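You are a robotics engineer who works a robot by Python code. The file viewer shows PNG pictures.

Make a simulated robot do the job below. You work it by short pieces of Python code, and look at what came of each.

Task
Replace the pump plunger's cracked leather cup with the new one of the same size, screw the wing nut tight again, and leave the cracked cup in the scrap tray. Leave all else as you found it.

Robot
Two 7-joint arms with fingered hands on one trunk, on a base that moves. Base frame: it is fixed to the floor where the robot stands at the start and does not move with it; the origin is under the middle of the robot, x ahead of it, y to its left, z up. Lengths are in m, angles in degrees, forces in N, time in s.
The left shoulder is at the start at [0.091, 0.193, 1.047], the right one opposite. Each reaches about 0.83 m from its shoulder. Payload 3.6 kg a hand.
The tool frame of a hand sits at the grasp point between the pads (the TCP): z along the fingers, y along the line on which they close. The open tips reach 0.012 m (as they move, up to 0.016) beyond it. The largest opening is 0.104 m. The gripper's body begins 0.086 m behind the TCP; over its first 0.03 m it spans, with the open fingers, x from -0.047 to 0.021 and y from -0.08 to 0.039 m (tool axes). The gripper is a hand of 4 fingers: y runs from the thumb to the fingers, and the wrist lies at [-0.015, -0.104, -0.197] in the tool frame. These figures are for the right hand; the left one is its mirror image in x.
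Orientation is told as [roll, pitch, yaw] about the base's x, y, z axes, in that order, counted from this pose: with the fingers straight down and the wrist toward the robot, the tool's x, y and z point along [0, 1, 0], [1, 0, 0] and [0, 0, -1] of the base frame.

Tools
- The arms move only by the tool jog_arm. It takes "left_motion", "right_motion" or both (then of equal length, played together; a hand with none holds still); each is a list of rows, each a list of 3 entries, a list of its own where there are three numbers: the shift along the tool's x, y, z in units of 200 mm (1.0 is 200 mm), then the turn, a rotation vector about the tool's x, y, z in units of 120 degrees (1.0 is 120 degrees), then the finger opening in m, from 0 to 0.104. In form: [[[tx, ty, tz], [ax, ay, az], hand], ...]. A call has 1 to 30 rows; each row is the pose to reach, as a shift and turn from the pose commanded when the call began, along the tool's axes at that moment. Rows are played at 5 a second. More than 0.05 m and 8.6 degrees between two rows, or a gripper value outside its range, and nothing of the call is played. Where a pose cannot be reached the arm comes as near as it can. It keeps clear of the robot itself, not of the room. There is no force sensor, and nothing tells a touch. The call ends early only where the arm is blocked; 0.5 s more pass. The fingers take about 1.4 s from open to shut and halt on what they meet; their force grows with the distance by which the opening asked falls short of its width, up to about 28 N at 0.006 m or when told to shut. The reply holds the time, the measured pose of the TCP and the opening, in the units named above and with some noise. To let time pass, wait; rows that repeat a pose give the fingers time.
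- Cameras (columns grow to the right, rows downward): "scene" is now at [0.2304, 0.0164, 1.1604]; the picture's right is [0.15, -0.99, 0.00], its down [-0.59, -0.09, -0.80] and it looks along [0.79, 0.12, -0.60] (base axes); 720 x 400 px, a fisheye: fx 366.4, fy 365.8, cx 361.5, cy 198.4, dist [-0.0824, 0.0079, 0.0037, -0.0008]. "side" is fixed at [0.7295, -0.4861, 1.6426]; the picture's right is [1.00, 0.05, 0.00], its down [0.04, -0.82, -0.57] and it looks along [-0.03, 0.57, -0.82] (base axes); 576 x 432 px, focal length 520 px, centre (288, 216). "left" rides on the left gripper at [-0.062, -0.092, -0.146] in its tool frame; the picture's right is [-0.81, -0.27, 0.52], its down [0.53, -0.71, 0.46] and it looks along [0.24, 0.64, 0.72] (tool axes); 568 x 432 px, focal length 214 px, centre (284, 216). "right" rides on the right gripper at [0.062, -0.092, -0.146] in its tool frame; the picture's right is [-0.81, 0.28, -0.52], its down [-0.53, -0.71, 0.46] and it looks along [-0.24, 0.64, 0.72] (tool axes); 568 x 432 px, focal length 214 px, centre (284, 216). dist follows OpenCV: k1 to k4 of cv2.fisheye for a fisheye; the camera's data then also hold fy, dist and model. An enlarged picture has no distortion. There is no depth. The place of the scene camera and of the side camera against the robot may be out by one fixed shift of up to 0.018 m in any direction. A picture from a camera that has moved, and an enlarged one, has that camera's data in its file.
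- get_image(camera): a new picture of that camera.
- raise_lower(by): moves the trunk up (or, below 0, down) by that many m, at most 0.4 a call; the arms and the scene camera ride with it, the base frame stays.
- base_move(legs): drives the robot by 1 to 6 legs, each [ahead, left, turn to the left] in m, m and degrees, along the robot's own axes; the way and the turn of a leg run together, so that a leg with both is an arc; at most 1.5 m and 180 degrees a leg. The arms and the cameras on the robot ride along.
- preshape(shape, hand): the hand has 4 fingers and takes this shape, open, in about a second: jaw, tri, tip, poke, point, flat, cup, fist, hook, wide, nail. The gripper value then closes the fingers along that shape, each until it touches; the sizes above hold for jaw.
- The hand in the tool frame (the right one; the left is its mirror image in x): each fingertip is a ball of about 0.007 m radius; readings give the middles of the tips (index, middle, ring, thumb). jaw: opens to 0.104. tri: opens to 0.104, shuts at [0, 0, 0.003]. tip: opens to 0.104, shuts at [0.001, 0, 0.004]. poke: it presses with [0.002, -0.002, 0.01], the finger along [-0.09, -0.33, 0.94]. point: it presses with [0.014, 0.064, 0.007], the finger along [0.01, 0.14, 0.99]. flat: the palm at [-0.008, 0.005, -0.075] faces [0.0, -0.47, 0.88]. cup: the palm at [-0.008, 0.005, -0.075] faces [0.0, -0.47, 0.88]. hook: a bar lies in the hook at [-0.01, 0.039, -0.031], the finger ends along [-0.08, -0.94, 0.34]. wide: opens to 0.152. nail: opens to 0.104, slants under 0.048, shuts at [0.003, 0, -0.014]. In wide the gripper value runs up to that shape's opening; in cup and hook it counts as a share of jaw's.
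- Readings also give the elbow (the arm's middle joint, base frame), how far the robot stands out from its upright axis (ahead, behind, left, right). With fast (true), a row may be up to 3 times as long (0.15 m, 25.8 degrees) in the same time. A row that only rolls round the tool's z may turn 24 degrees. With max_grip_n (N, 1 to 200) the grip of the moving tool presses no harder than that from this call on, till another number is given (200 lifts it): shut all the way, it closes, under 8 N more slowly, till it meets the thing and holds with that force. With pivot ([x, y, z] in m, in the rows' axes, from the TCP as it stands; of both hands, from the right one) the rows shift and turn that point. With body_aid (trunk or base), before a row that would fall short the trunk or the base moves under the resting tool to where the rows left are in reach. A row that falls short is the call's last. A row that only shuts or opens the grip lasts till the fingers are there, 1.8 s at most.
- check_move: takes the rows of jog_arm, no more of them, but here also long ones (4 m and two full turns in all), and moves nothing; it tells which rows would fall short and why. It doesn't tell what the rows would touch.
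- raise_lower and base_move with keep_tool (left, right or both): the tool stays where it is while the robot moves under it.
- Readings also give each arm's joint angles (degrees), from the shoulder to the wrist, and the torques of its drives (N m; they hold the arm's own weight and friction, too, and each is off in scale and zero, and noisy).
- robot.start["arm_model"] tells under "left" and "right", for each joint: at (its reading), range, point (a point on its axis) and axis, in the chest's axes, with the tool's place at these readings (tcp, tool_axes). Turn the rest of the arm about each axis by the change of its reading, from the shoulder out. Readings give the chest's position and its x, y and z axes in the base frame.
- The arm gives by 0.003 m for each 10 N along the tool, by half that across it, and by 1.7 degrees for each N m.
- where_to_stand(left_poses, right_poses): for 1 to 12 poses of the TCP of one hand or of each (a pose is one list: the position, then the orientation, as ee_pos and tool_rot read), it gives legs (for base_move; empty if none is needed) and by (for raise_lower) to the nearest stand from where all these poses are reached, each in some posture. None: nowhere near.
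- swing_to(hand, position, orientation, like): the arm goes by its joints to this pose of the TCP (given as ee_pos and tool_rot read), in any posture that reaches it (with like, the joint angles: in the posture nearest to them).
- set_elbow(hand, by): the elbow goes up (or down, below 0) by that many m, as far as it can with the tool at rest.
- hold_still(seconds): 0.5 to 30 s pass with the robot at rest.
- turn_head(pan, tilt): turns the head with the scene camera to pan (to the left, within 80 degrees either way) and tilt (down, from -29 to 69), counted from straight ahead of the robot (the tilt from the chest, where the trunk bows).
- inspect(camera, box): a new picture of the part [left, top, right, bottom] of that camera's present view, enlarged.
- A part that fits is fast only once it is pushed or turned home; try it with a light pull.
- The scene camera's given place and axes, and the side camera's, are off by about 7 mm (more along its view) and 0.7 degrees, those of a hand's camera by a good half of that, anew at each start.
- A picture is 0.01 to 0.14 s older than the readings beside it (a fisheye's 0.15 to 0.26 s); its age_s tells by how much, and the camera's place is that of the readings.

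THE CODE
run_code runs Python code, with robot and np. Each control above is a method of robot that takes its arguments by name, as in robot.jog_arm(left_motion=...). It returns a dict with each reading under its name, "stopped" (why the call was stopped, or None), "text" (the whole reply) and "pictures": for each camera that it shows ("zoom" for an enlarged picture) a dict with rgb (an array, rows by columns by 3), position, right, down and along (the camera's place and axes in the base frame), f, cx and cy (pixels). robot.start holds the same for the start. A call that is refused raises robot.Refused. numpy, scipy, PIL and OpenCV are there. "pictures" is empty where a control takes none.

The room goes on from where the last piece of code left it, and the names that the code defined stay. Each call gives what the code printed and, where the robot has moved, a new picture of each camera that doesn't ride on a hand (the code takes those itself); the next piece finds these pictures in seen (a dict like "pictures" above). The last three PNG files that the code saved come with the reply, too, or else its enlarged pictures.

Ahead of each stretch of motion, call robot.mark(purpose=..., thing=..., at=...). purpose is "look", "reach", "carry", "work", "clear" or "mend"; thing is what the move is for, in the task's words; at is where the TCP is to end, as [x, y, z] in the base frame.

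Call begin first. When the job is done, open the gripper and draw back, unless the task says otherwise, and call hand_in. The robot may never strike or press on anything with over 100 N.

Request:
begin()

```text
The code runs in /workdir/runs/start0.
time_s: 0.0
left_ee_pos: [0.4479, 0.2409, 1.0792]
left_tool_rot: [-0.1, -0.1, 0.0]
left_grip_width: 0.1034
left_shape: jaw
left_fingertips: [[-0.0054, 0.0582, 0.0027], [0.0106, 0.059, 0.0038], [0.028, 0.0598, 0.0003], [-0.0001, -0.0583, 0.002]]
left_joint angles: [126.3, 58.0, -39.2, 120.9, 83.0, -115.2, 53.1]
left_joint torques: [10.44, -0.18, 4.58, -1.05, -0.49, 0.3, 0.02]
left_elbow: [0.2718, 0.4463, 1.0719]
right_ee_pos: [0.4331, -0.1832, 1.0113]
right_tool_rot: [0.0, 0.0, 0.0]
right_grip_width: 0.1037
right_shape: jaw
right_fingertips: [[0.0063, 0.0585, 0.0032], [-0.0111, 0.0585, 0.0036], [-0.0279, 0.0585, -0.0002], [-0.0008, -0.0588, 0.0026]]
right_joint angles: [116.6, 52.8, -39.7, 134.5, -102.1, 115.1, -112.9]
right_joint torques: [10.66, 2.24, 3.47, -2.42, -0.6, -0.45, 0.21]
right_elbow: [0.2948, -0.4312, 1.0395]
trunk travel left (down, up): [-0.275, 0.261]
robot x, y, heading: [0.0033, 0.0005, 0.2]
stands out: [0.525, 0.288, 0.525, 0.504]
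chest position: [0.075, -0.0006, 1.0584]
chest axes: [[0.8142, 0.0, -0.5806], [0.0, 1.0, 0.0], [0.5806, 0.0, 0.8142]]
head pan, tilt: [8.7, 36.8]
at 0 s; pictures: scene, side
```

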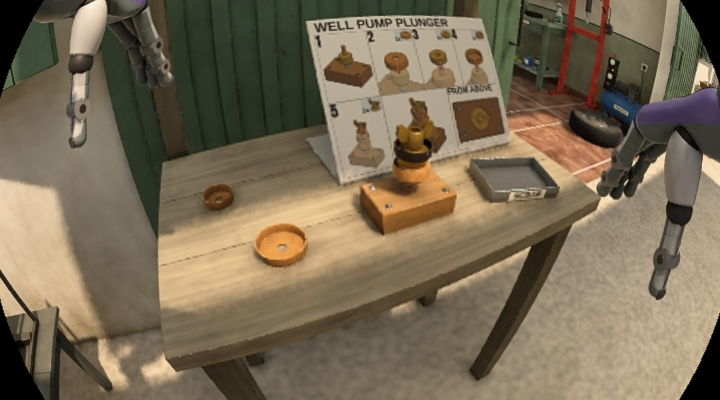

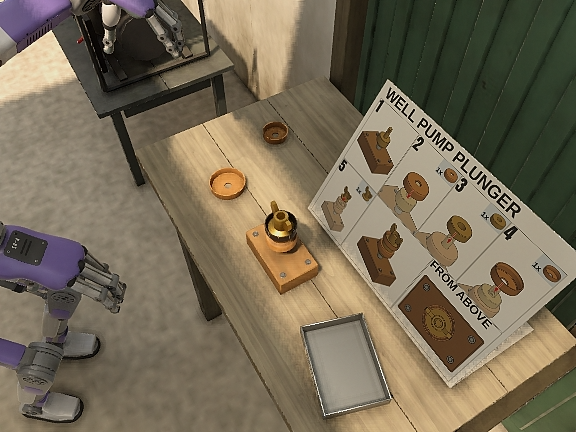

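```python
from PIL import Image
import json
def save(p,name):
    Image.fromarray(p['rgb'] if isinstance(p,dict) else p).save(name)
def insp(cam,box,name):
    r=robot.inspect(camera=cam,box=box)
    p=r['pictures']['zoom']; save(p,name); return p
print(robot.start.keys())
print(robot.start['arm_model'])
for k,v in robot.start['pictures'].items():
    print(k,{a:b for a,b in v.items() if a!='rgb'})
z1=insp('scene',[300,10,520,190],'a.png')
z2=insp('side',[300,70,576,390],'b.png')
z3=insp('scene',[350,105,470,240],'c.png')
print({a:b for a,b in z1.items() if a!='rgb'},z1['rgb'].shape)
```

```text
dict_keys(['stopped', 'text', 'time_s', 'left_ee_pos', 'left_tool_rot', 'left_grip_width', 'left_shape', 'left_fingertips', 'left_joint angles', 'left_joint torques', 'left_elbow', 'right_ee_pos', 'right_tool_rot', 'right_grip_width', 'right_shape', 'right_fingertips', 'right_joint angles', 'right_joint torques', 'right_elbow', 'trunk travel left (down, up)', 'robot x, y, heading', 'stands out', 'chest position', 'chest axes', 'head pan, tilt', 'pictures', 'arm_model'])
{'left': {'at': [126.25, 58.02, -39.2, 120.94, 83.01, -115.17, 53.05], 'range': [[-66.0, 170.0], [-23.0, 147.0], [-147.0, 147.0], [2.0, 144.0], [-164.0, 164.0], [-115.0, 115.0], [-172.0, 172.0]], 'point': [[0.02, 0.1246, 0.0], [0.02, 0.1926, 0.0], [0.06, 0.272, 0.0293], [0.1525, 0.4475, 0.1252], [0.1405, 0.397, 0.2068], [0.0932, 0.2554, 0.3335], [0.1456, 0.2554, 0.3169]], 'axis': [[0.0, -1.0, 0.0], [-0.5914, 0.0, 0.8064], [-0.4271, -0.8482, -0.3132], [0.9038, -0.4104, -0.121], [0.2418, 0.7232, -0.6469], [-0.2404, -0.6013, -0.762], [-0.9536, -0.0001, 0.3009]], 'slides': [False, False, False, False, False, False, False], 'tcp': [0.2927, 0.2404, 0.2335], 'tool_axes': [[-0.0001, 1.0, -0.0002], [0.8142, 0.0002, 0.5805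], [0.5805, -0.0001, -0.8142]]}, 'right': {'at': [116.64, 52.84, -39.71, 134.48, -102.11, 115.14, -112.9], 'range': [[-66.0, 170.0], [-23.0, 147.0], [-147.0, 147.0], [2.0, 144.0], [-164.0, 164.0], [-115.0, 115.0], [-172.0, 172.0]], 'point': [[0.02, -0.1246, 0.0], [0.02, -0.1926, 0.0], [0.0705, -0.2672, 0.0253], [0.1917, -0.43, 0.1112], [0.1775, -0.3619, 0.1783], [0.1189, -0.1986, 0.2691], [0.1713, -0.1986, 0.2526]], 'axis': [[0.0, -1.0, 0.0], [0.4483, 0.0, -0.8939], [0.5399, -0.797, 0.2708], [-0.8345, -0.4646, 0.2962], [-0.2996, 0.8337, 0.4638], [-0.2771, 0.3892, -0.8785], [0.9537, 0.0004, -0.3006]], 'slides': [False, False, False, False, False, False, False], 'tcp': [0.3184, -0.1835, 0.1692], 'tool_axes': [[-0.0004, 1.0, 0.0001], [0.8141, 0.0003, 0.5808], [0.5808, 0.0003, -0.8141]]}}
scene {'position': array([0.2304, 0.0164, 1.1604]), 'right': array([ 0.1513, -0.9885,  0.    ]), 'down': array([-0.5926, -0.0907, -0.8004]), 'along': array([ 0.7911,  0.1211, -0.5995]), 'f': 366.4, 'cx': 361.5, 'cy': 198.4, 'fy': 365.8, 'dist': array([-0.0824,  0.0079,  0.0037, -0.0008]), 'model': 'fisheye', 'age_s': 0.216}
right {'position': array([ 0.3396, -0.1214,  1.1574]), 'right': array([ 0.2745, -0.8107,  0.5171]), 'down': array([-0.7134, -0.5324, -0.4557]), 'along': array([ 0.6447, -0.2439, -0.7245]), 'f': 214.3, 'cx': 284.0, 'cy': 216.0, 'age_s': 0.039}
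left {'position': array([0.3552, 0.1782, 1.2249]), 'right': array([-0.275 , -0.8109, -0.5166]), 'down': array([-0.713 ,  0.5325, -0.4563]), 'along': array([ 0.6451,  0.2429, -0.7245]), 'f': 214.3, 'cx': 284.0, 'cy': 216.0, 'age_s': 0.034}
side {'position': array([ 0.7295, -0.4861,  1.6426]), 'right': array([0.9986, 0.0528, 0.    ]), 'down': array([ 0.0433, -0.8177, -0.574 ]), 'along': array([-0.0303,  0.5732, -0.8189]), 'f': 519.8, 'cx': 288.0, 'cy': 216.0, 'age_s': 0.083}
{'position': array([0.2304, 0.0164, 1.1604]), 'right': array([ 0.1513, -0.9885,  0.    ]), 'down': array([-0.5926, -0.0907, -0.8004]), 'along': array([ 0.7911,  0.1211, -0.5995]), 'f': 982.7, 'cx': 188.6, 'cy': 687.6, 'age_s': 0.216} (720, 720, 3)
at 0 s; pictures: a.png, b.png, c.png
```

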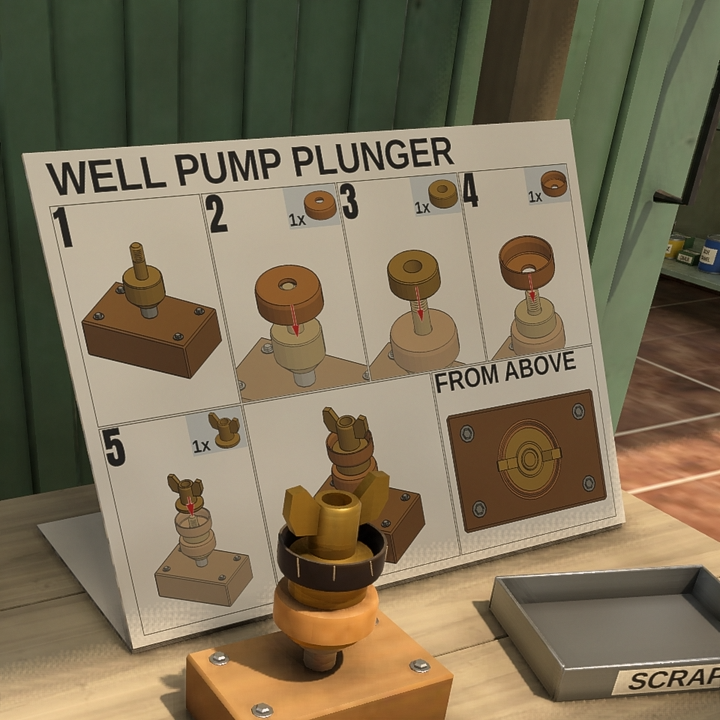

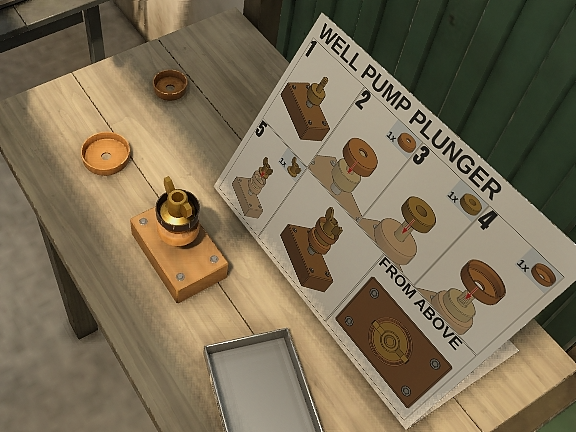

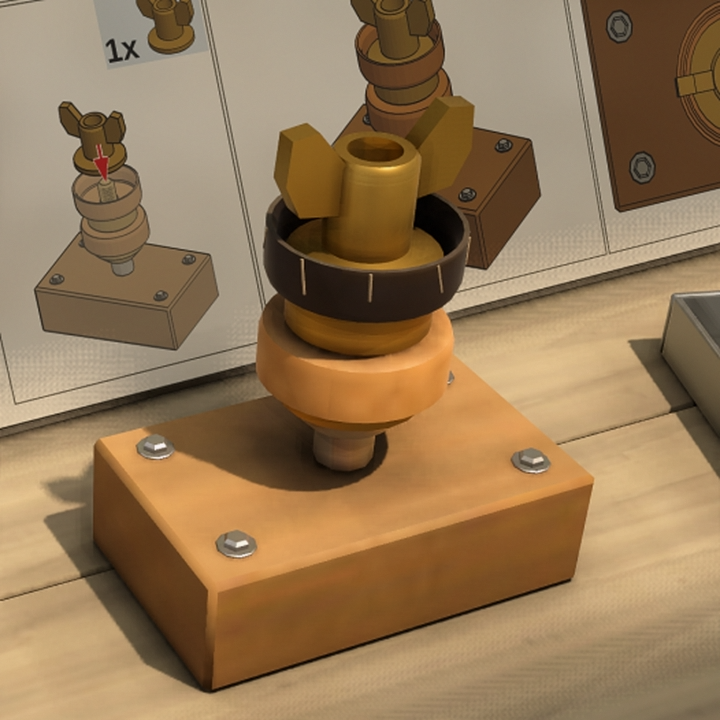

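```python
S1=insp('scene',[190,165,320,285],'a.png')
D1=insp('side',[195,110,305,220],'b.png')
D2=insp('side',[235,190,335,300],'c.png')
S2=z3
for p in (S1,D1,D2,S2): print({a:b for a,b in p.items() if a!='rgb'},p['rgb'].shape)
```

```text
{'position': array([0.2304, 0.0164, 1.1604]), 'right': array([ 0.1513, -0.9885,  0.    ]), 'down': array([-0.5926, -0.0907, -0.8004]), 'along': array([ 0.7911,  0.1211, -0.5995]), 'f': 1725.4, 'cx': 916.4, 'cy': 215.4, 'age_s': 0.216} (720, 720, 3)
{'position': array([ 0.7295, -0.4861,  1.6426]), 'right': array([0.9986, 0.0528, 0.    ]), 'down': array([ 0.0433, -0.8177, -0.574 ]), 'along': array([-0.0303,  0.5732, -0.8189]), 'f': 2041.2, 'cx': 437.2, 'cy': 416.3, 'age_s': 0.083} (432, 576, 3)
{'position': array([ 0.7295, -0.4861,  1.6426]), 'right': array([0.9986, 0.0528, 0.    ]), 'down': array([ 0.0433, -0.8177, -0.574 ]), 'along': array([-0.0303,  0.5732, -0.8189]), 'f': 2041.2, 'cx': 299.8, 'cy': 102.1, 'age_s': 0.083} (432, 576, 3)
{'position': array([0.2304, 0.0164, 1.1604]), 'right': array([ 0.1513, -0.9885,  0.    ]), 'down': array([-0.5926, -0.0907, -0.8004]), 'along': array([ 0.7911,  0.1211, -0.5995]), 'f': 1837.6, 'cx': 98.4, 'cy': 501.5, 'age_s': 0.216} (720, 720, 3)
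at 0 s; pictures: a.png, b.png, c.png
```

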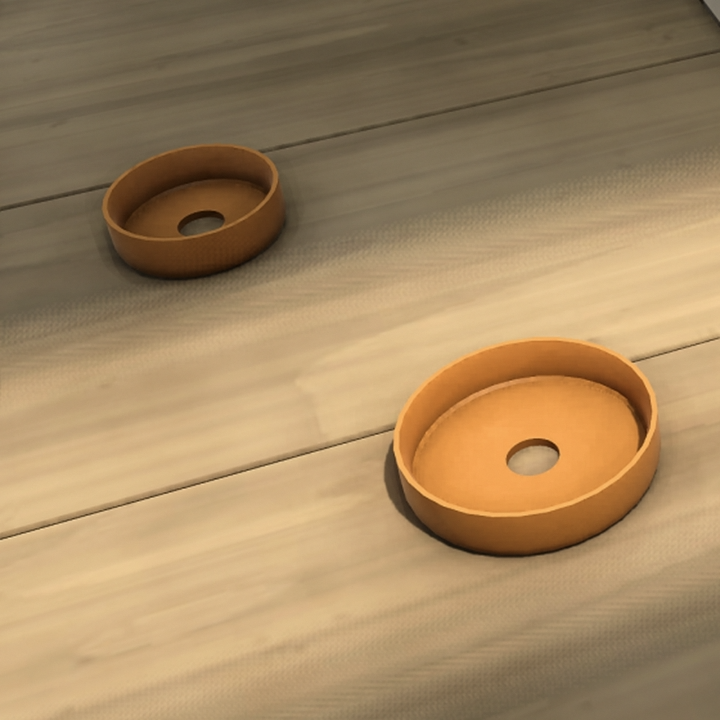

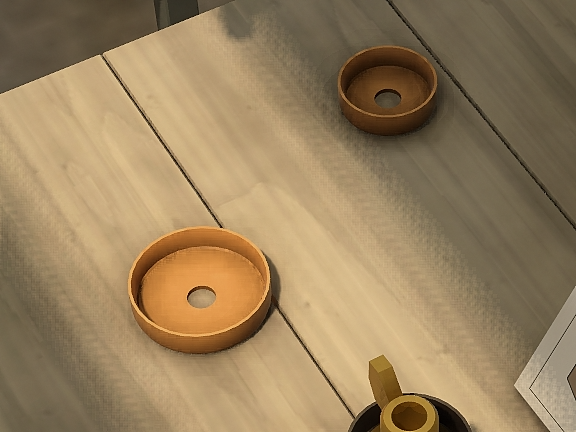

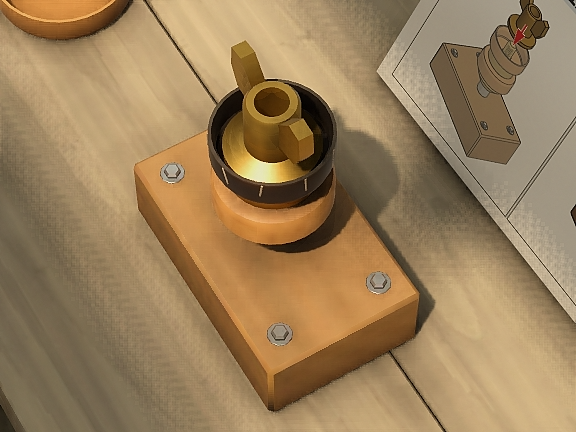

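```python
def ray(p,u,v):
    d=p['along']+p['right']*(u-p['cx'])/p['f']+p['down']*(v-p['cy'])/p['f']
    return np.array(p['position']),d/np.linalg.norm(d)
def tri(*obs):
    A=np.zeros((3,3));b=np.zeros(3);rs=[]
    for p,u,v in obs:
        o,d=ray(p,u,v);M=np.eye(3)-np.outer(d,d);A+=M;b+=M@o;rs.append((o,M))
    x=np.linalg.solve(A,b)
    return x,[float(np.linalg.norm(M@(x-o))) for o,M in rs]
def onz(p,u,v,z):
    o,d=ray(p,u,v);return o+d*(z-o[2])/d[2]
def proj(p,x):
    d=np.array(x)-p['position'];z=d@p['along']
    return np.array([p['cx']+p['f']*(d@p['right'])/z,p['cy']+p['f']*(d@p['down'])/z])
np.set_printoptions(precision=4,suppress=True)
pts={'nuttop':((S2,379,150),(D2,271,101)),
'boltNL':((S2,236,541),(D2,172,172)),
'boltNR':((S2,531,457),(D2,279,332)),
'blkNRtop':((S2,592,480),(D2,272,373)),
'blkNRbot':((S2,572,579),(D2,272,411)),
'blkNLtop':((S2,212,590),(D2,135,168)),
'big':((S1,532,457),(D1,202,297)),
'small':((S1,201,224),(D1,387,98)),
'wingL':((S2,297,128),(D2,241,46)),
'wingR':((S2,453,100),(D2,299,128)),
}
for k,v in pts.items(): print(k,*tri(*v))
def size(p,w,x): return w*np.linalg.norm(x-p['position'])/p['f']
xb=tri(*pts['big'])[0]; xs=tri(*pts['small'])[0]; xn=tri(*pts['nuttop'])[0]
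for p,w,x in ((D1,143,xb),(D1,100,xs),(D2,128,xn-[0,0,.025])):
    print(w*((x-p['position'])@p['along'])/p['f'])
```

```text
nuttop [0.6916 0.009  0.9375] [0.0014246928784703318, 0.0014246928784703533]
boltNL [0.6425 0.0378 0.8366] [0.0027114707835395407, 0.002711470783539626]
boltNR [ 0.6977 -0.0459  0.8368] [0.001800909125776045, 0.0018009091257760465]
blkNRtop [ 0.6956 -0.0644  0.832 ] [0.0014924053616495038, 0.001492405361649488]
blkNRbot [ 0.6951 -0.0642  0.7939] [0.0014069153643224304, 0.001406915364322464]
blkNLtop [0.6244 0.0423 0.8324] [0.0031311140493033335, 0.003131114049303356]
big [0.5709 0.1798 0.7981] [0.0037558580974834934, 0.0037558580974837545]
small [0.6584 0.3265 0.8013] [0.004221027801716304, 0.004221027801716037]
wingL [0.6779 0.0304 0.9482] [0.002290910942397339, 0.002290910942397247]
wingR [ 0.7046 -0.0101  0.9471] [0.0019441802529423814, 0.0019441802529422637]
0.07552407004172554
0.056676234451548936
0.055362332402512315
at 0 s; pictures: none, as the robot has not moved
```

```python
S3=insp('scene',[378,118,448,198],'a.png')
D3=insp('side',[245,195,317,262],'b.png')
C1=insp('scene',[315,25,440,100],'c.png')
for p in (S3,D3): print({a:b for a,b in p.items() if a in('f','cx','cy')},p['rgb'].shape)
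sd=robot.start['pictures']['side']
for n,(u,v) in {'tbl NL':(135,150),'tbl FL':(325,78),'tbl front':(298,430),'tray1':(300,327),'tray2':(362,314),'tray3':(392,399),'tray4':(323,416),'card L':(308,207),'card R':(450,385)}.items():
    print(n,onz(sd,u,v,0.82 if 'tray' in n else 0.795))
```

```text
{'f': 2685.9, 'cx': -32.5, 'cy': 669.5} (720, 720, 3)
{'f': 3351.3, 'cx': 333.1, 'cy': 135.4} (432, 576, 3)
tbl NL [0.3549 0.2655 0.795 ]
tbl FL [0.7667 0.5237 0.795 ]
tbl front [ 0.7349 -0.2953  0.795 ]
tray1 [ 0.7312 -0.1368  0.82  ]
tray2 [ 0.836  -0.1076  0.82  ]
tray3 [ 0.8783 -0.2477  0.82  ]
tray4 [ 0.7719 -0.2787  0.82  ]
card L [0.7372 0.1314 0.795 ]
card R [ 0.9782 -0.2132  0.795 ]
at 0 s; pictures: a.png, b.png, c.png
```

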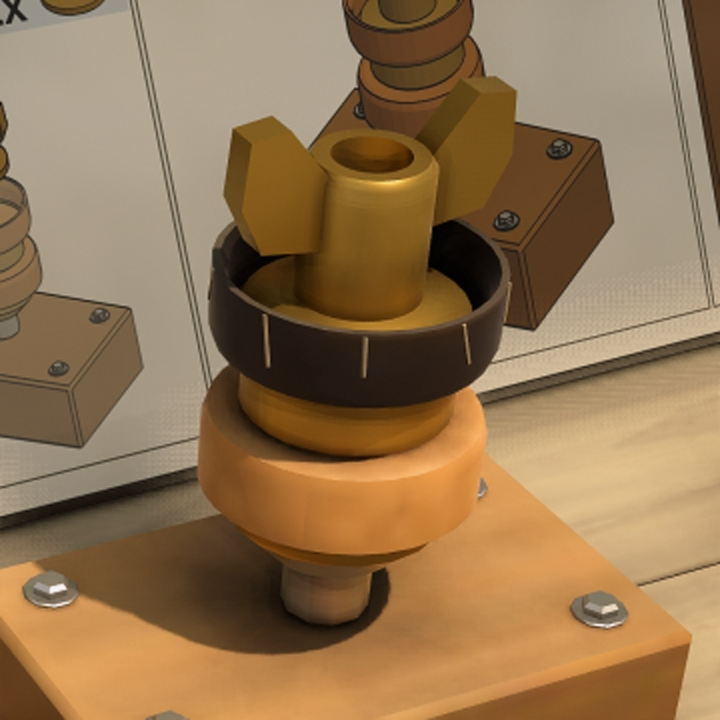

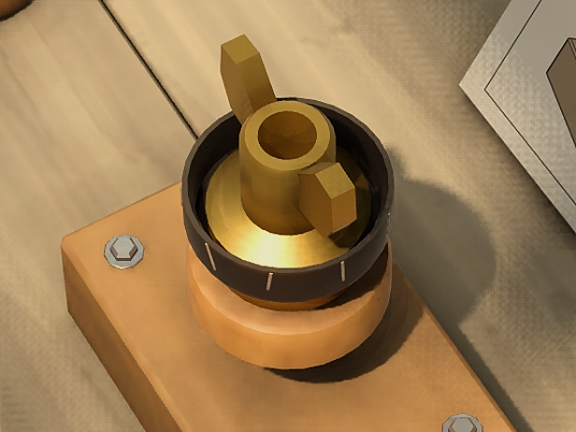

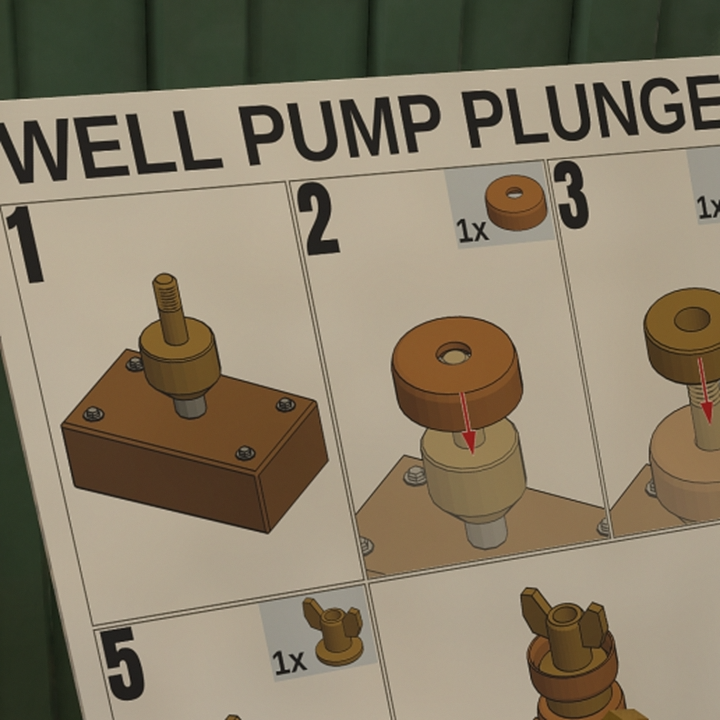

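```python
import cv2
def circ(c,r,n=90,R=np.eye(3)):
    t=np.linspace(0,2*np.pi,n);return np.array(c)+(R@np.stack([r*np.cos(t),r*np.sin(t),0*t])).T
def draw(img,p,P,col=(0,255,0)):
    q=np.array([proj(p,x) for x in P]);cv2.polylines(img,[np.round(q*16).astype(np.int32)],False,col,1,cv2.LINE_AA,4)
def closest(p,u,v,x):
    o,d=ray(p,u,v);return o+d*((x-o)@d)
xn,_=tri((S3,373,153),(D3,287,134));print(xn,_)
for p,uv,nm in ((S3,(373,153),'a.png'),(D3,(287,134),'b.png')):
    c=closest(p,*uv,xn);img=p['rgb'].copy()
    for dz,r in ((0,.0075),(0,.012),(-.028,.012),(-.031,.022),(-.023,.028),(-.038,.027),(-.052,.021),(-.054,.028),(-.069,.028),(-.105,.008)):
        draw(img,p,circ(c+[0,0,dz],r))
    save(img,nm)
for n,a,b in (('wL top',(252,121),(235,44)),('wR top',(492,83),(335,179))):
    print(n,tri((S3,*a),(D3,*b)))
```

```text
[0.692  0.0095 0.9374] [0.0019158691767566882, 0.0019158691767566735]
wL top (array([0.6776, 0.0309, 0.9483]), [0.0029757399533819466, 0.0029757399533819843])
wR top (array([ 0.7053, -0.0109,  0.9471]), [0.0014893439063799216, 0.0014893439063799333])
at 0 s; pictures: a.png, b.png
```

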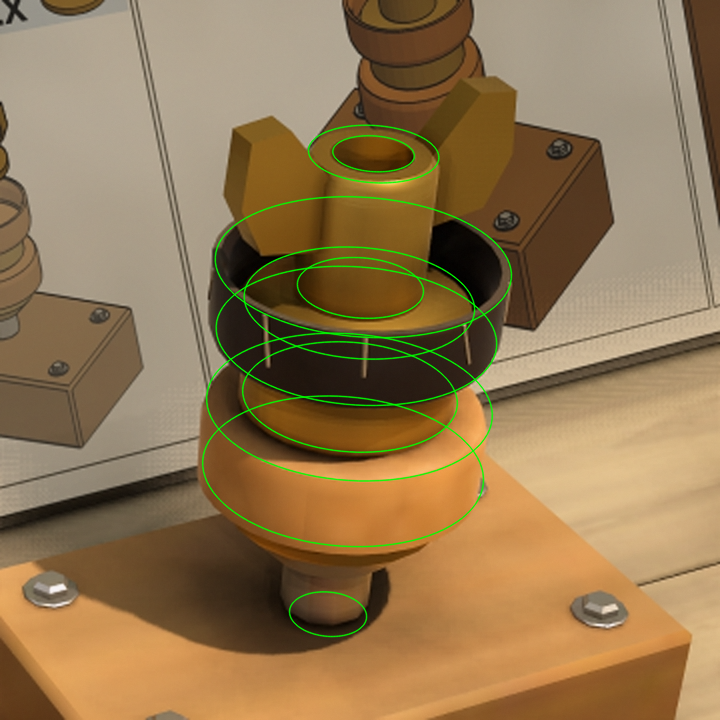

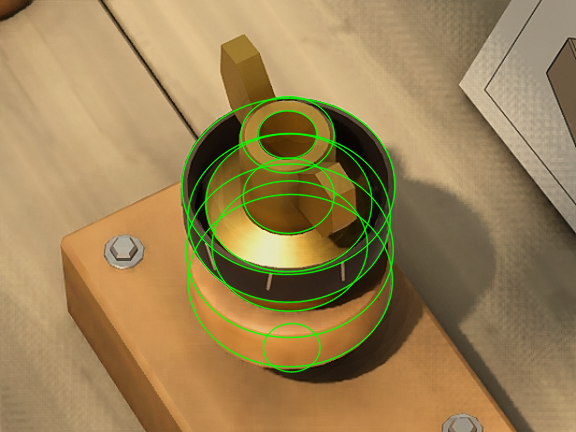

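```python
from scipy.spatial.transform import Rotation as Rot
from scipy.optimize import least_squares
AM=robot.start['arm_model']
R0=np.array([[0,1,0],[1,0,0],[0,0,-1.]]).T
def Rof(rpy): return Rot.from_euler('xyz',rpy,degrees=True).as_matrix()@R0
def rpyof(R): return Rot.from_matrix(R@R0.T).as_euler('xyz',degrees=True)
def rod(a,t):
    K=np.array([[0,-a[2],a[1]],[a[2],0,-a[0]],[-a[1],a[0],0]]);return np.eye(3)+np.sin(t)*K+(1-np.cos(t))*K@K
_M={h:(np.array(AM[h]['at']),np.array(AM[h]['point']),np.array([np.array(a)/np.linalg.norm(a) for a in AM[h]['axis']]),np.array(AM[h]['tcp']),np.array(AM[h]['tool_axes']).T,np.array(AM[h]['range'])) for h in('left','right')}
def fk(h,q):
    at,P,A,t,Rt,_=_M[h];R=np.eye(3);o=np.zeros(3);ps=[];ax=[]
    for i in range(7):
        ps.append(R@P[i]+o);ax.append(R@A[i])
        Ri=rod(A[i],np.radians(q[i]-at[i]));o=o+R@(P[i]-Ri@P[i]);R=R@Ri
    return R@t+o,R@Rt,np.array(ps),np.array(ax)
st=robot.start
Cp=np.array(st['chest position']);CR=np.array(st['chest axes']).T
for h in('left','right'):
    p,R,ps,_=fk(h,st[h+'_joint angles']);print(Cp+CR@p,rpyof(CR@R),Cp+CR@ps[3],Cp+CR@ps[5],Cp+CR@ps[1])
    print(np.linalg.norm(ps[3]-ps[1]),np.linalg.norm(ps[5]-ps[3]))
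N=np.array([0.692,0.0095,0.9325])
for yaws in ([-60,-15,33,80,125],[-10,33,80,125,170],[33,80,125,170,213],[-147,-100,-55,-10,33],[-150,-90,-30,30,90,150]):
    try:
        r=robot.where_to_stand(right_poses=[[list(N),[0,0,y]] for y in yaws])
    except Exception as e:
        print(e); r=robot.where_to_stand(right_poses=[list(N)+[0,0,y] for y in yaws])
    print(yaws,r['text'])
```

```text
[0.4489 0.2398 1.0789] [-0.0414 -0.0181  0.0773] [0.2719 0.4468 1.072 ] [0.3445 0.2548 1.2761] [0.0913 0.192  1.0468]
0.3133772486955619 0.28949575187270654
[ 0.4324 -0.1837  1.0111] [0.0493 0.0028 0.097 ] [ 0.2958 -0.4305  1.0375] [ 0.3281 -0.199   1.2083] [ 0.0913 -0.1932  1.0468]
0.3133769138851677 0.28944465645301004
a pose must be a list of 6 entries
[-60, -15, 33, 80, 125] legs: [[0.225, 0.0, 0.0]]
by: 0.0
a pose must be a list of 6 entries
[-10, 33, 80, 125, 170] legs: [[0.225, 0.0, 0.0], [0.0, 0.0, 15.0]]
by: 0.0
a pose must be a list of 6 entries
[33, 80, 125, 170, 213] legs: [[0.225, 0.0, 0.0], [0.0, 0.0, 15.0]]
by: 0.0
a pose must be a list of 6 entries
[-147, -100, -55, -10, 33] legs: [[0.225, 0.0, 0.0], [0.0, 0.0, 15.0]]
by: 0.0
a pose must be a list of 6 entries
[-150, -90, -30, 30, 90, 150] legs: [[0.225, 0.0, 0.0], [0.0, 0.0, 15.0]]
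by: 0.0
at 0 s; pictures: scene, side
```

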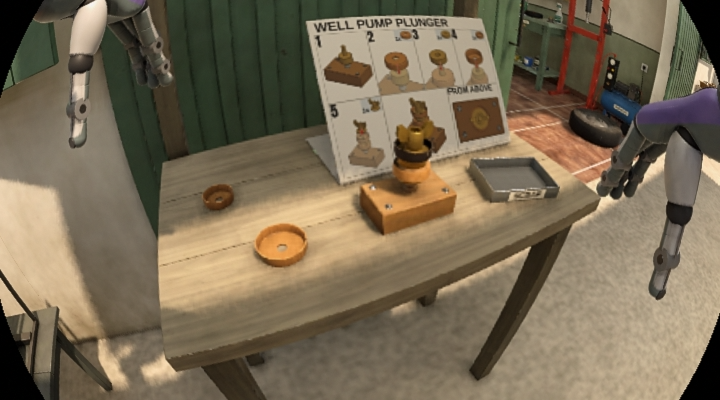

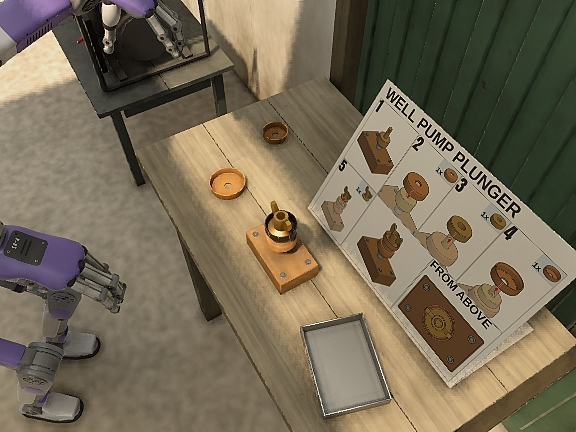

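```python
def ikgeo(h,p,R):
    """all solutions over elbow swivel, in chest frame (numerical continuation not needed)"""
    pass
def ik(h,p,R,q0,w=0.0,qref=None,iters=60):
    lim=_M[h][5];q=np.array(q0,float)
    mid=lim.mean(1);half=(lim[:,1]-lim[:,0])/2
    for it in range(iters):
        pp,RR,ps,ax=fk(h,q)
        e=np.r_[p-pp,0.3*Rot.from_matrix(R@RR.T).as_rotvec()]
        J=np.r_[np.cross(ax,pp-ps).T,0.3*ax.T]
        Ji=J.T@np.linalg.inv(J@J.T+1e-5*np.eye(6))
        u=(q-mid)/half
        g=-0.15*np.sign(u)*np.abs(u)**7
        dq=Ji@e+(np.eye(7)-Ji@J)@g
        dq=np.degrees(dq);m=np.abs(dq).max()
        if m>12:dq*=12/m
        q=np.clip(q+dq,lim[:,0],lim[:,1])
        if np.linalg.norm(e)<1e-4 and m<0.3:break
    pp,RR,ps,ax=fk(h,q)
    err=np.linalg.norm(np.r_[p-pp,0.3*Rot.from_matrix(R@RR.T).as_rotvec()])
    return q,err,np.minimum(q-lim[:,0],lim[:,1]-q).min()
def chest(by):
    f=by/0.261;th=np.radians(35.5*(1-f))
    return np.array([0.075*(1-f),0,1.0584+by]),Rot.from_euler('y',th).as_matrix()
def yawrange(h,P,by,q0):
    c,Rc=chest(by);out=[]
    qs,err,mg=ik(h,Rc.T@(P-c),Rc.T@Rof([0,0,0]),q0,iters=200)
    for s in(-1,1):
        q=qs;y=0
        while abs(y)<260:
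            q2,err,mg=ik(h,Rc.T@(P-c),Rc.T@Rof([0,0,y+s*10]),q,iters=25)
            if err>1e-3:break
            q=q2;y+=s*10
        out.append(y)
    return out
for by in(0,0.13,0.26):
    for a in(0.38,0.44,0.5):
        print(by,a,[(b,yawrange('right',np.array([a,b,0.9325]),by,st['right_joint angles'])) for b in(-0.15,-0.05,0.05)])
print('card top',tri((z1,23,153),(z2,325,14)),tri((z1,570,120),(z2,590,258)))
```

```text
0 0.38 [(-0.15, [0, 0]), (-0.05, [-260, 0]), (0.05, [-260, 80])]
0 0.44 [(-0.15, [-260, 50]), (-0.05, [-260, 60]), (0.05, [-260, 70])]
0 0.5 [(-0.15, [-260, 40]), (-0.05, [-260, 60]), (0.05, [-100, 60])]
0.13 0.38 [(-0.15, [0, 0]), (-0.05, [-260, 70]), (0.05, [-260, 80])]
0.13 0.44 [(-0.15, [-260, 50]), (-0.05, [-260, 60]), (0.05, [-260, 70])]
0.13 0.5 [(-0.15, [-260, 40]), (-0.05, [-260, 50]), (0.05, [-120, 60])]
0.26 0.38 [(-0.15, [-260, 60]), (-0.05, [-260, 70]), (0.05, [-260, 80])]
0.26 0.44 [(-0.15, [-260, 50]), (-0.05, [-260, 60]), (0.05, [-110, 70])]
0.26 0.5 [(-0.15, [-150, 40]), (-0.05, [-120, 50]), (0.05, [-80, 60])]
card top (array([0.8638, 0.2103, 1.0624]), [0.0034174307515797593, 0.0034174307515802485]) (array([ 1.0929, -0.1336,  1.0627]), [0.0025745473275693253, 0.0025745473275694685])
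at 0 s; pictures: none, as the robot has not moved
```

```python
for by in(0,0.13,0.26):
    for a in(0.40,0.46):
        print(by,a,[(b,yawrange('left',np.array([a,b,0.9325]),by,st['left_joint angles'])) for b in(-0.05,0.05,0.15)])
def path(h,P,by,q0,yaws,pr=True):
    c,Rc=chest(by);q,err,mg=ik(h,Rc.T@(P-c),Rc.T@Rof([0,0,0]),q0,iters=200)
    for y in np.linspace(0,yaws[0],12): q,err,mg=ik(h,Rc.T@(P-c),Rc.T@Rof([0,0,y]),q)
    for y in yaws:
        q,err,mg=ik(h,Rc.T@(P-c),Rc.T@Rof([0,0,y]),q)
        print(y,np.round(q),round(err,4),round(mg),np.round(c+Rc@fk(h,q)[2][3],2))
for by in(0,0.13,0.26):
    print('L',by);path('left',np.array([0.44,0.0,0.9325]),by,st['left_joint angles'],np.arange(60,-200,-20))
print('R');path('right',np.array([0.44,-0.05,0.9325]),0.2,st['right_joint angles'],np.arange(60,-200,-20))
```

```text
0 0.4 [(-0.05, [-230, 80]), (0.05, [-260, 80]), (0.15, [0, 0])]
0 0.46 [(-0.05, [-190, 100]), (0.05, [-210, 100]), (0.15, [-200, 100])]
0.13 0.4 [(-0.05, [-250, 80]), (0.05, [-250, 70]), (0.15, [-250, 80])]
0.13 0.46 [(-0.05, [-230, 100]), (0.05, [-230, 100]), (0.15, [-230, 100])]
0.26 0.4 [(-0.05, [-230, 90]), (0.05, [-240, 80]), (0.15, [-230, 90])]
0.26 0.46 [(-0.05, [-140, 100]), (0.05, [-210, 110]), (0.15, [-210, 110])]
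L 0
60 [ 158.    6. -105.  107.  102. -105.  153.] 0.0 10 [0.36 0.2  1.21]
40 [ 157.   11. -102.  116.   92. -101.  139.] 0.0 13 [0.36 0.22 1.2 ]
20 [153.  18. -98. 123.  81. -97. 123.] 0.0 17 [0.37 0.26 1.18]
0 [147.  26. -93. 129.  73. -91. 103.] 0.0 15 [0.36 0.3  1.15]
-20 [141.  33. -88. 131.  71. -82.  80.] 0.0 13 [0.36 0.34 1.12]
-40 [136.  39. -84. 129.  75. -72.  55.] 0.0 15 [0.35 0.37 1.1 ]
-60 [133.  41. -81. 124.  86. -65.  26.] 0.0 20 [0.34 0.38 1.08]
-80 [129.  40. -78. 117. 100. -65.  -3.] 0.0 27 [0.35 0.37 1.07]
-100 [125.  36. -74. 108. 112. -72. -29.] 0.0 36 [0.36 0.36 1.05]
-120 [123.  30. -72.  99. 119. -83. -50.] 0.0 32 [0.37 0.33 1.05]
-140 [123.  24. -72.  90. 124. -95. -68.] 0.0 20 [0.39 0.29 1.05]
-160 [ 129.   18.  -79.   82.  129. -103.  -87.] 0.0 12 [0.4  0.26 1.07]
-180 [ 135.   13.  -89.   77.  134. -109. -107.] 0.0 6 [0.4  0.23 1.1 ]
L 0.13
60 [ 122.    3. -114.  102.   84.  -99.  156.] 0.0 16 [0.36 0.18 1.25]
40 [ 124.    7. -115.  111.   74.  -92.  144.] 0.0 23 [0.36 0.2  1.26]
20 [ 122.   14. -114.  119.   62.  -87.  129.] 0.0 25 [0.36 0.24 1.25]
0 [ 118.   23. -110.  124.   51.  -81.  109.] 0.0 20 [0.35 0.29 1.22]
-20 [ 113.   31. -106.  125.   48.  -70.   85.] 0.0 19 [0.34 0.33 1.2 ]
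-40 [ 110.   37. -103.  123.   53.  -56.   59.] 0.0 21 [0.32 0.36 1.19]
-60 [ 109.   40. -101.  118.   70.  -46.   26.] 0.0 26 [0.32 0.37 1.18]
-80 [ 108.   39. -100.  110.   94.  -44.  -12.] 0.0 34 [0.32 0.37 1.18]
-100 [103.  35. -94. 100. 110. -55. -43.] 0.0 44 [0.33 0.35 1.16]
-120 [101.  29. -89.  90. 117. -70. -66.] 0.0 45 [0.34 0.32 1.15]
-140 [100.  22. -88.  81. 120. -84. -85.] 0.0 31 [0.35 0.28 1.14]
-160 [ 101.   15.  -89.   73.  120.  -96. -102.] 0.0 19 [0.36 0.25 1.15]
-180 [ 105.    9.  -95.   67.  121. -103. -120.] 0.0 12 [0.37 0.21 1.16]
L 0.26
60 [  71.    4. -102.   83.   51. -105.  143.] 0.0 10 [0.32 0.19 1.21]
40 [  75.    9. -107.   93.   45.  -97.  132.] 0.0 18 [0.32 0.22 1.23]
20 [  76.   15. -109.  101.   37.  -87.  118.] 0.0 28 [0.32 0.25 1.23]
0 [  73.   23. -106.  106.   29.  -76.   99.] 0.0 38 [0.3  0.29 1.22]
-20 [  71.   29. -104.  107.   29.  -62.   78.] 0.0 37 [0.29 0.32 1.22]
-40 [  72.   33. -103.  105.   38.  -46.   54.] 0.0 39 [0.28 0.34 1.23]
-60 [  72.   34. -102.   99.   61.  -36.   16.] 0.0 45 [0.28 0.34 1.23]
-80 [  73.   32. -100.   90.   92.  -37.  -28.] 0.0 47 [0.29 0.33 1.23]
-100 [ 70.  27. -93.  79. 107. -51. -61.] 0.0 50 [0.29 0.31 1.22]
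-120 [ 69.  20. -90.  67. 112. -67. -83.] 0.0 43 [0.3  0.27 1.21]
-140 [  69.   12.  -89.   55.  113.  -82. -103.] 0.0 33 [0.31 0.23 1.21]
-160 [  71.    3.  -91.   42.  110.  -94. -123.] 0.0 21 [0.32 0.18 1.21]
-180 [  72.   -6.  -96.   30.  106. -102. -143.] 0.0 13 [0.31 0.13 1.22]
R
60 [ 102.   42. -119.  111. -111.   28. -160.] 0.0 12 [ 0.29 -0.38  1.26]
40 [  94.   43. -110.  118. -135.   45. -126.] 0.0 26 [ 0.28 -0.39  1.23]
20 [  88.   40. -104.  121. -144.   64. -103.] 0.0 20 [ 0.29 -0.37  1.2 ]
0 [  87.   34. -103.  121. -146.   81.  -84.] 0.0 18 [ 0.3  -0.35  1.2 ]
-20 [  95.   25. -112.  117. -136.   89.  -59.] 0.0 26 [ 0.33 -0.3   1.23]
-40 [  99.   17. -115.  110. -123.   94.  -41.] 0.0 21 [ 0.34 -0.26  1.25]
-60 [ 101.   11. -117.  102. -110.   97.  -26.] 0.0 18 [ 0.35 -0.22  1.26]
-80 [ 102.    6. -118.   92.  -97.   99.  -14.] 0.0 16 [ 0.35 -0.2   1.26]
-100 [ 101.    4. -118.   82.  -86.  100.   -4.] 0.0 15 [ 0.35 -0.19  1.26]
-120 [  99.    3. -116.   72.  -76.  102.    7.] 0.0 13 [ 0.35 -0.18  1.25]
-140 [  97.    4. -115.   65.  -68.  102.   18.] 0.0 13 [ 0.35 -0.19  1.24]
-160 [  96.    6. -113.   61.  -61.  100.   32.] 0.0 15 [ 0.35 -0.2   1.23]
-180 [  95.   11. -111.   61.  -55.   95.   46.] 0.0 20 [ 0.35 -0.22  1.23]
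at 0 s; pictures: none, as the robot has not moved
```

```python
def inrob(P,o,h): return Rot.from_euler('z',-h,degrees=True).apply(np.array(P)-np.r_[o,0])
o=np.array([0.255,-0.04]);h=15
for by in(0.12,0.17):
    print('by',by,inrob(N,o,h))
    path('left',inrob(N,o,h),by,st['left_joint angles'],np.arange(38,-185,-20))
    print('newcup');path('right',inrob([0.658,0.3265,0.81],o,h),by,st['right_joint angles'],[20,35,50])
    print('plunger');path('right',inrob([0.692,0.01,0.91],o,h),by,st['right_joint angles'],[0,20,35,50])
    print('tray');path('right',inrob([0.804,-0.193,0.82],o,h),by,st['right_joint angles'],[-20,0,20])
r=robot.get_image(camera='left');print(r['text']);save(r['pictures']['left'],'a.png')
r=robot.get_image(camera='right');print(r['text']);save(r['pictures']['right'],'b.png')
```

```text
by 0.12 [ 0.4349 -0.0653  0.9325]
38 [ 121.   -2. -108.  102.   75.  -98.  141.] 0.0 17 [0.37 0.15 1.23]
18 [ 123.    3. -110.  111.   66.  -89.  128.] 0.0 26 [0.37 0.18 1.24]
-2 [ 122.   10. -110.  117.   57.  -80.  112.] 0.0 27 [0.37 0.22 1.23]
-22 [ 118.   18. -107.  120.   52.  -69.   91.] 0.0 24 [0.36 0.26 1.21]
-42 [ 115.   25. -105.  118.   55.  -57.   65.] 0.0 26 [0.35 0.3  1.2 ]
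-62 [ 113.   28. -103.  114.   69.  -46.   33.] 0.0 30 [0.35 0.31 1.19]
-82 [ 112.   28. -101.  106.   93.  -43.   -5.] 0.0 38 [0.35 0.31 1.18]
-102 [107.  25. -94.  96. 109. -54. -38.] 0.0 48 [0.35 0.3  1.16]
-122 [103.  19. -89.  86. 117. -69. -62.] 0.0 42 [0.36 0.27 1.14]
-142 [102.  12. -87.  75. 120. -83. -82.] 0.0 32 [0.37 0.23 1.14]
-162 [ 103.    5.  -88.   65.  120.  -96. -100.] 0.0 19 [0.37 0.19 1.14]
-182 [ 106.   -3.  -93.   57.  121. -105. -119.] 0.0 10 [0.37 0.15 1.15]
newcup
20 [  96.  -18. -107.   64. -135.   61. -100.] 0.0 5 [ 0.34 -0.07  1.1 ]
35 [  97.  -14. -108.   67. -131.   51. -114.] 0.0 9 [ 0.35 -0.09  1.1 ]
50 [  97.  -12. -108.   65. -121.   41. -135.] 0.0 11 [ 0.35 -0.1   1.1 ]
plunger
0 [ 107.   39. -102.  131. -137.   85.  -81.] 0.0 13 [ 0.32 -0.36  1.16]
20 [ 109.   45. -104.  132. -136.   68. -102.] 0.0 12 [ 0.3  -0.39  1.16]
35 [ 111.   49. -105.  129. -130.   55. -121.] 0.0 15 [ 0.29 -0.41  1.17]
50 [ 113.   51. -108.  125. -118.   44. -144.] 0.0 19 [ 0.28 -0.42  1.18]
tray
-20 [  66.   65.  -69.  115. -150.   70. -102.] 0.0 14 [ 0.18 -0.46  1.07]
0 [  68.   70.  -71.  113. -142.   53. -123.] 0.0 22 [ 0.17 -0.48  1.09]
20 [  85.   73.  -90.  108. -123.   36. -151.] 0.0 21 [ 0.17 -0.48  1.12]
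by 0.17 [ 0.4349 -0.0653  0.9325]
38 [ 102.   -1. -107.   97.   63. -101.  138.] 0.0 14 [0.36 0.16 1.22]
18 [ 105.    4. -110.  106.   56.  -91.  126.] 0.0 24 [0.36 0.19 1.23]
-2 [ 106.   11. -111.  112.   48.  -80.  110.] 0.0 32 [0.36 0.22 1.23]
-22 [ 102.   18. -108.  115.   43.  -68.   89.] 0.0 29 [0.35 0.26 1.21]
-42 [ 100.   24. -106.  113.   48.  -54.   64.] 0.0 31 [0.34 0.29 1.21]
-62 [  99.   27. -104.  108.   64.  -43.   31.] 0.0 36 [0.34 0.31 1.2 ]
-82 [  98.   26. -102.  101.   90.  -40.  -10.] 0.0 43 [0.34 0.3  1.2 ]
-102 [ 94.  23. -95.  91. 107. -52. -44.] 0.0 46 [0.34 0.29 1.18]
-122 [ 91.  17. -91.  79. 114. -67. -68.] 0.0 40 [0.35 0.26 1.16]
-142 [ 91.  10. -89.  68. 117. -82. -88.] 0.0 33 [0.35 0.22 1.16]
-162 [  92.    1.  -90.   56.  116.  -95. -107.] 0.0 20 [0.35 0.17 1.17]
-182 [  93.   -6.  -94.   47.  114. -105. -126.] 0.0 10 [0.35 0.13 1.17]
newcup
20 [  81.  -21. -109.   51. -138.   54. -103.] 0.0 2 [ 0.3  -0.06  1.11]
35 [  83.  -17. -109.   54. -133.   44. -119.] 0.0 6 [ 0.32 -0.07  1.12]
50 [  83.  -15. -110.   53. -120.   35. -142.] 0.0 8 [ 0.32 -0.08  1.12]
plunger
0 [  93.   37. -104.  125. -145.   81.  -82.] 0.0 19 [ 0.31 -0.36  1.17]
20 [  96.   44. -107.  125. -144.   63. -102.] 0.0 19 [ 0.29 -0.39  1.19]
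35 [  96.   47. -106.  123. -138.   51. -121.] 0.0 21 [ 0.28 -0.4   1.19]
50 [ 101.   48. -111.  119. -125.   39. -143.] 0.0 25 [ 0.28 -0.41  1.21]
tray
-20 [  61.   61.  -77.  106. -155.   63.  -98.] 0.0 9 [ 0.18 -0.45  1.11]
0 [  63.   65.  -80.  104. -147.   46. -119.] 0.0 17 [ 0.17 -0.46  1.13]
20 [  78.   67.  -98.   99. -128.   28. -147.] 0.0 25 [ 0.18 -0.47  1.16]
taken
taken
at 0 s; pictures: a.png, b.png
```

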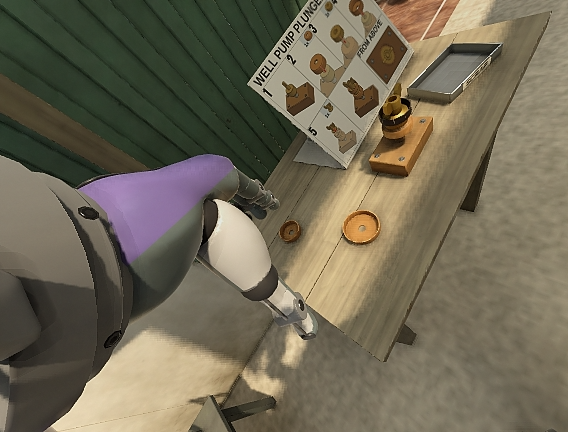

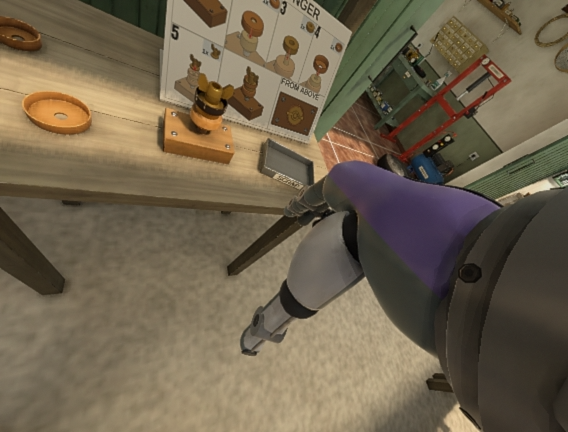

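```python
L0=insp('left',[350,85,446,157],'a.png')
R0z=insp('right',[160,70,256,142],'b.png')
insp('side',[0,180,260,432],'c.png')
print(onz(sd,100,342,0.03),onz(sd,85,407,0.03),'leg foot',onz(sd,213,318,0.0))
print(proj(L0,xn),proj(R0z,xn),L0['rgb'].shape)
r=robot.get_image(camera='left');print(r.keys())
```

```text
[0.0882 0.1129 0.03  ] [ 0.0963 -0.0913  0.03  ] leg foot [0.437  0.2283 0.    ]
[244.5472 122.7685] [293.3864  77.0833] (432, 568, 3)
dict_keys(['stopped', 'text', 'taken', 'pictures'])
at 0 s; pictures: a.png, b.png, c.png
```

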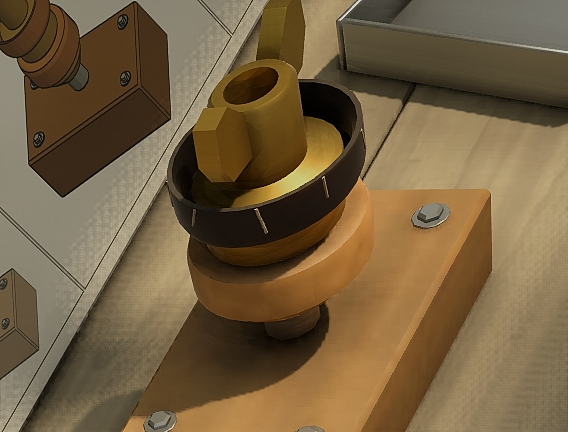

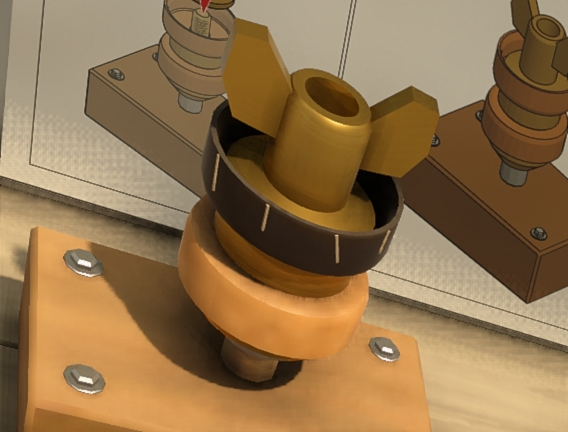

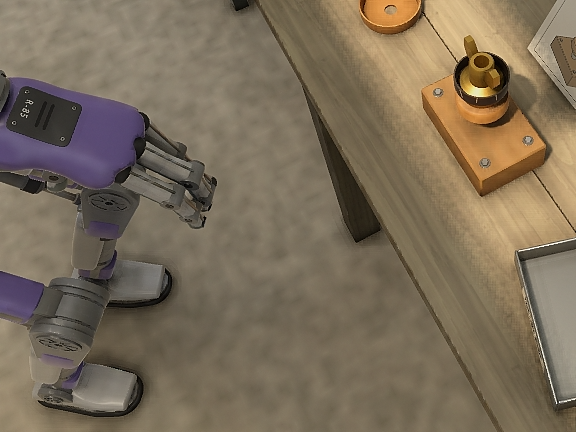

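```python
print(tri((L0,250,85),(R0z,331,98)))
print(tri((L0,250,85),(R0z,331,98),(S3,373,153),(D3,287,134)))
def show(r,keys=('stopped','time_s','left_ee_pos','left_tool_rot','left_grip_width','right_ee_pos','right_tool_rot','right_grip_width')):
    print({k:r.get(k) for k in keys})
robot.mark(purpose='reach',thing='wing nut',at=[0.692,0.01,0.933])
r=robot.raise_lower(by=0.14,keep_tool='both');print(r['text'])
```

```text
(array([0.702 , 0.0007, 0.9365]), [0.002792021587822645, 0.002792021587822791])
(array([0.694 , 0.0047, 0.9403]), [0.005014127778044145, 0.00604879219634157, 0.006712338230644949, 0.0023349815355142513])
time_s: 2.8
left_ee_pos: [0.4483, 0.2398, 1.078]
left_tool_rot: [-0.1, 0.0, 0.0]
left_grip_width: 0.1034
left_shape: jaw
left_fingertips: [[-0.0054, 0.0582, 0.0027], [0.0106, 0.059, 0.0038], [0.028, 0.0598, 0.0003], [-0.0001, -0.0583, 0.002]]
left_joint angles: [98.1, 69.1, -47.8, 131.8, 69.5, -93.0, 55.2]
left_joint torques: [10.2, 3.38, 6.51, -0.07, -0.46, 0.18, 0.04]
left_elbow: [0.1998, 0.474, 1.1571]
right_ee_pos: [0.4312, -0.1832, 1.0111]
right_tool_rot: [0.0, 0.0, 0.0]
right_grip_width: 0.1036
right_shape: jaw
right_fingertips: [[0.0063, 0.0585, 0.0032], [-0.0111, 0.0585, 0.0036], [-0.0279, 0.0585, -0.0002], [-0.0008, -0.0588, 0.0026]]
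right_joint angles: [88.7, 60.9, -52.1, 139.8, -124.7, 95.7, -113.1]
right_joint torques: [10.46, 5.44, 4.22, -0.99, -0.54, -0.35, 0.19]
right_elbow: [0.2244, -0.4538, 1.1168]
trunk travel left (down, up): [-0.415, 0.121]
robot x, y, heading: [0.0033, 0.0005, 0.2]
stands out: [0.525, 0.26, 0.549, 0.524]
chest position: [0.0497, -0.0006, 1.1912]
chest axes: [[0.8915, 0.0, -0.4531], [0.0, 1.0, 0.0], [0.4531, 0.0, 0.8915]]
head pan, tilt: [8.7, 36.8]
at 3 s; pictures: scene, side
```

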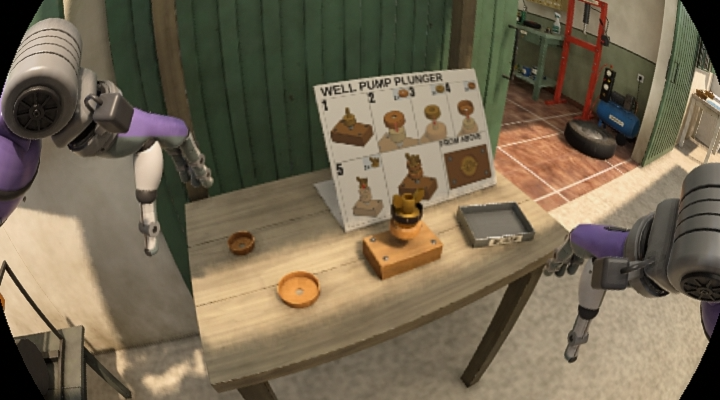

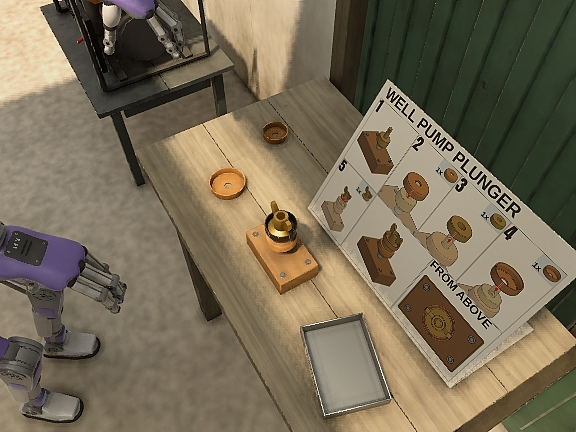

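```python
r=robot.base_move(legs=[[0.254,-0.058,14.8]]);print(r['text'])
r=robot.turn_head(pan=-3,tilt=54);print(r['text'])
print({a:b for a,b in r['pictures']['scene'].items() if a!='rgb'} if r['pictures'] else None)
```

```text
time_s: 5.0
left_ee_pos: [0.6292, 0.3243, 1.0777]
left_tool_rot: [0.0, 0.1, 15.1]
left_grip_width: 0.1034
left_shape: jaw
left_fingertips: [[-0.0054, 0.0582, 0.0027], [0.0106, 0.059, 0.0038], [0.028, 0.0598, 0.0003], [-0.0001, -0.0583, 0.002]]
left_joint angles: [98.2, 69.1, -47.8, 131.8, 69.6, -93.0, 55.2]
left_joint torques: [9.61, 2.97, 6.26, -0.3, -0.53, 0.17, 0.02]
left_elbow: [0.3235, 0.4864, 1.1568]
right_ee_pos: [0.7235, -0.0898, 1.0112]
right_tool_rot: [0.0, -0.1, 15.1]
right_grip_width: 0.1036
right_shape: jaw
right_fingertips: [[0.0063, 0.0585, 0.0032], [-0.0111, 0.0585, 0.0036], [-0.0279, 0.0585, -0.0002], [-0.0008, -0.0588, 0.0026]]
right_joint angles: [88.8, 60.9, -52.1, 139.8, -124.6, 95.7, -113.1]
right_joint torques: [9.73, 5.54, 4.12, -1.07, -0.58, -0.45, 0.15]
right_elbow: [0.5942, -0.4035, 1.1182]
trunk travel left (down, up): [-0.415, 0.121]
robot x, y, heading: [0.2561, -0.0271, 15.2]
stands out: [0.526, 0.26, 0.549, 0.525]
chest position: [0.3058, -0.0119, 1.1924]
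chest axes: [[0.8606, 0.2316, -0.4536], [-0.2598, 0.9657, 0.0002], [0.4381, 0.1177, 0.8912]]
head pan, tilt: [8.7, 36.8]
time_s: 6.2
left_ee_pos: [0.6288, 0.3243, 1.0781]
left_tool_rot: [0.0, 0.0, 15.1]
left_grip_width: 0.1034
left_shape: jaw
left_fingertips: [[-0.0054, 0.0582, 0.0027], [0.0106, 0.059, 0.0038], [0.028, 0.0598, 0.0003], [-0.0001, -0.0583, 0.002]]
left_joint angles: [98.2, 69.1, -47.8, 131.8, 69.6, -93.1, 55.2]
left_joint torques: [9.85, 3.11, 6.15, 0.0, -0.53, 0.31, 0.01]
left_elbow: [0.3235, 0.4864, 1.1568]
right_ee_pos: [0.7232, -0.0898, 1.0116]
right_tool_rot: [0.0, -0.1, 15.1]
right_grip_width: 0.1036
right_shape: jaw
right_fingertips: [[0.0063, 0.0585, 0.0032], [-0.0111, 0.0585, 0.0036], [-0.0279, 0.0585, -0.0002], [-0.0008, -0.0588, 0.0026]]
right_joint angles: [88.8, 60.9, -52.1, 139.8, -124.6, 95.7, -113.1]
right_joint torques: [10.23, 4.95, 3.86, -0.87, -0.65, -0.43, 0.24]
right_elbow: [0.5942, -0.4035, 1.1182]
trunk travel left (down, up): [-0.415, 0.121]
robot x, y, heading: [0.2565, -0.0271, 15.2]
stands out: [0.525, 0.26, 0.549, 0.524]
chest position: [0.3054, -0.0119, 1.1924]
chest axes: [[0.8608, 0.2317, -0.453], [-0.26, 0.9656, 0.0], [0.4375, 0.1178, 0.8915]]
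head pan, tilt: [-3.0, 53.9]
None
at 6 s; pictures: scene, side
```

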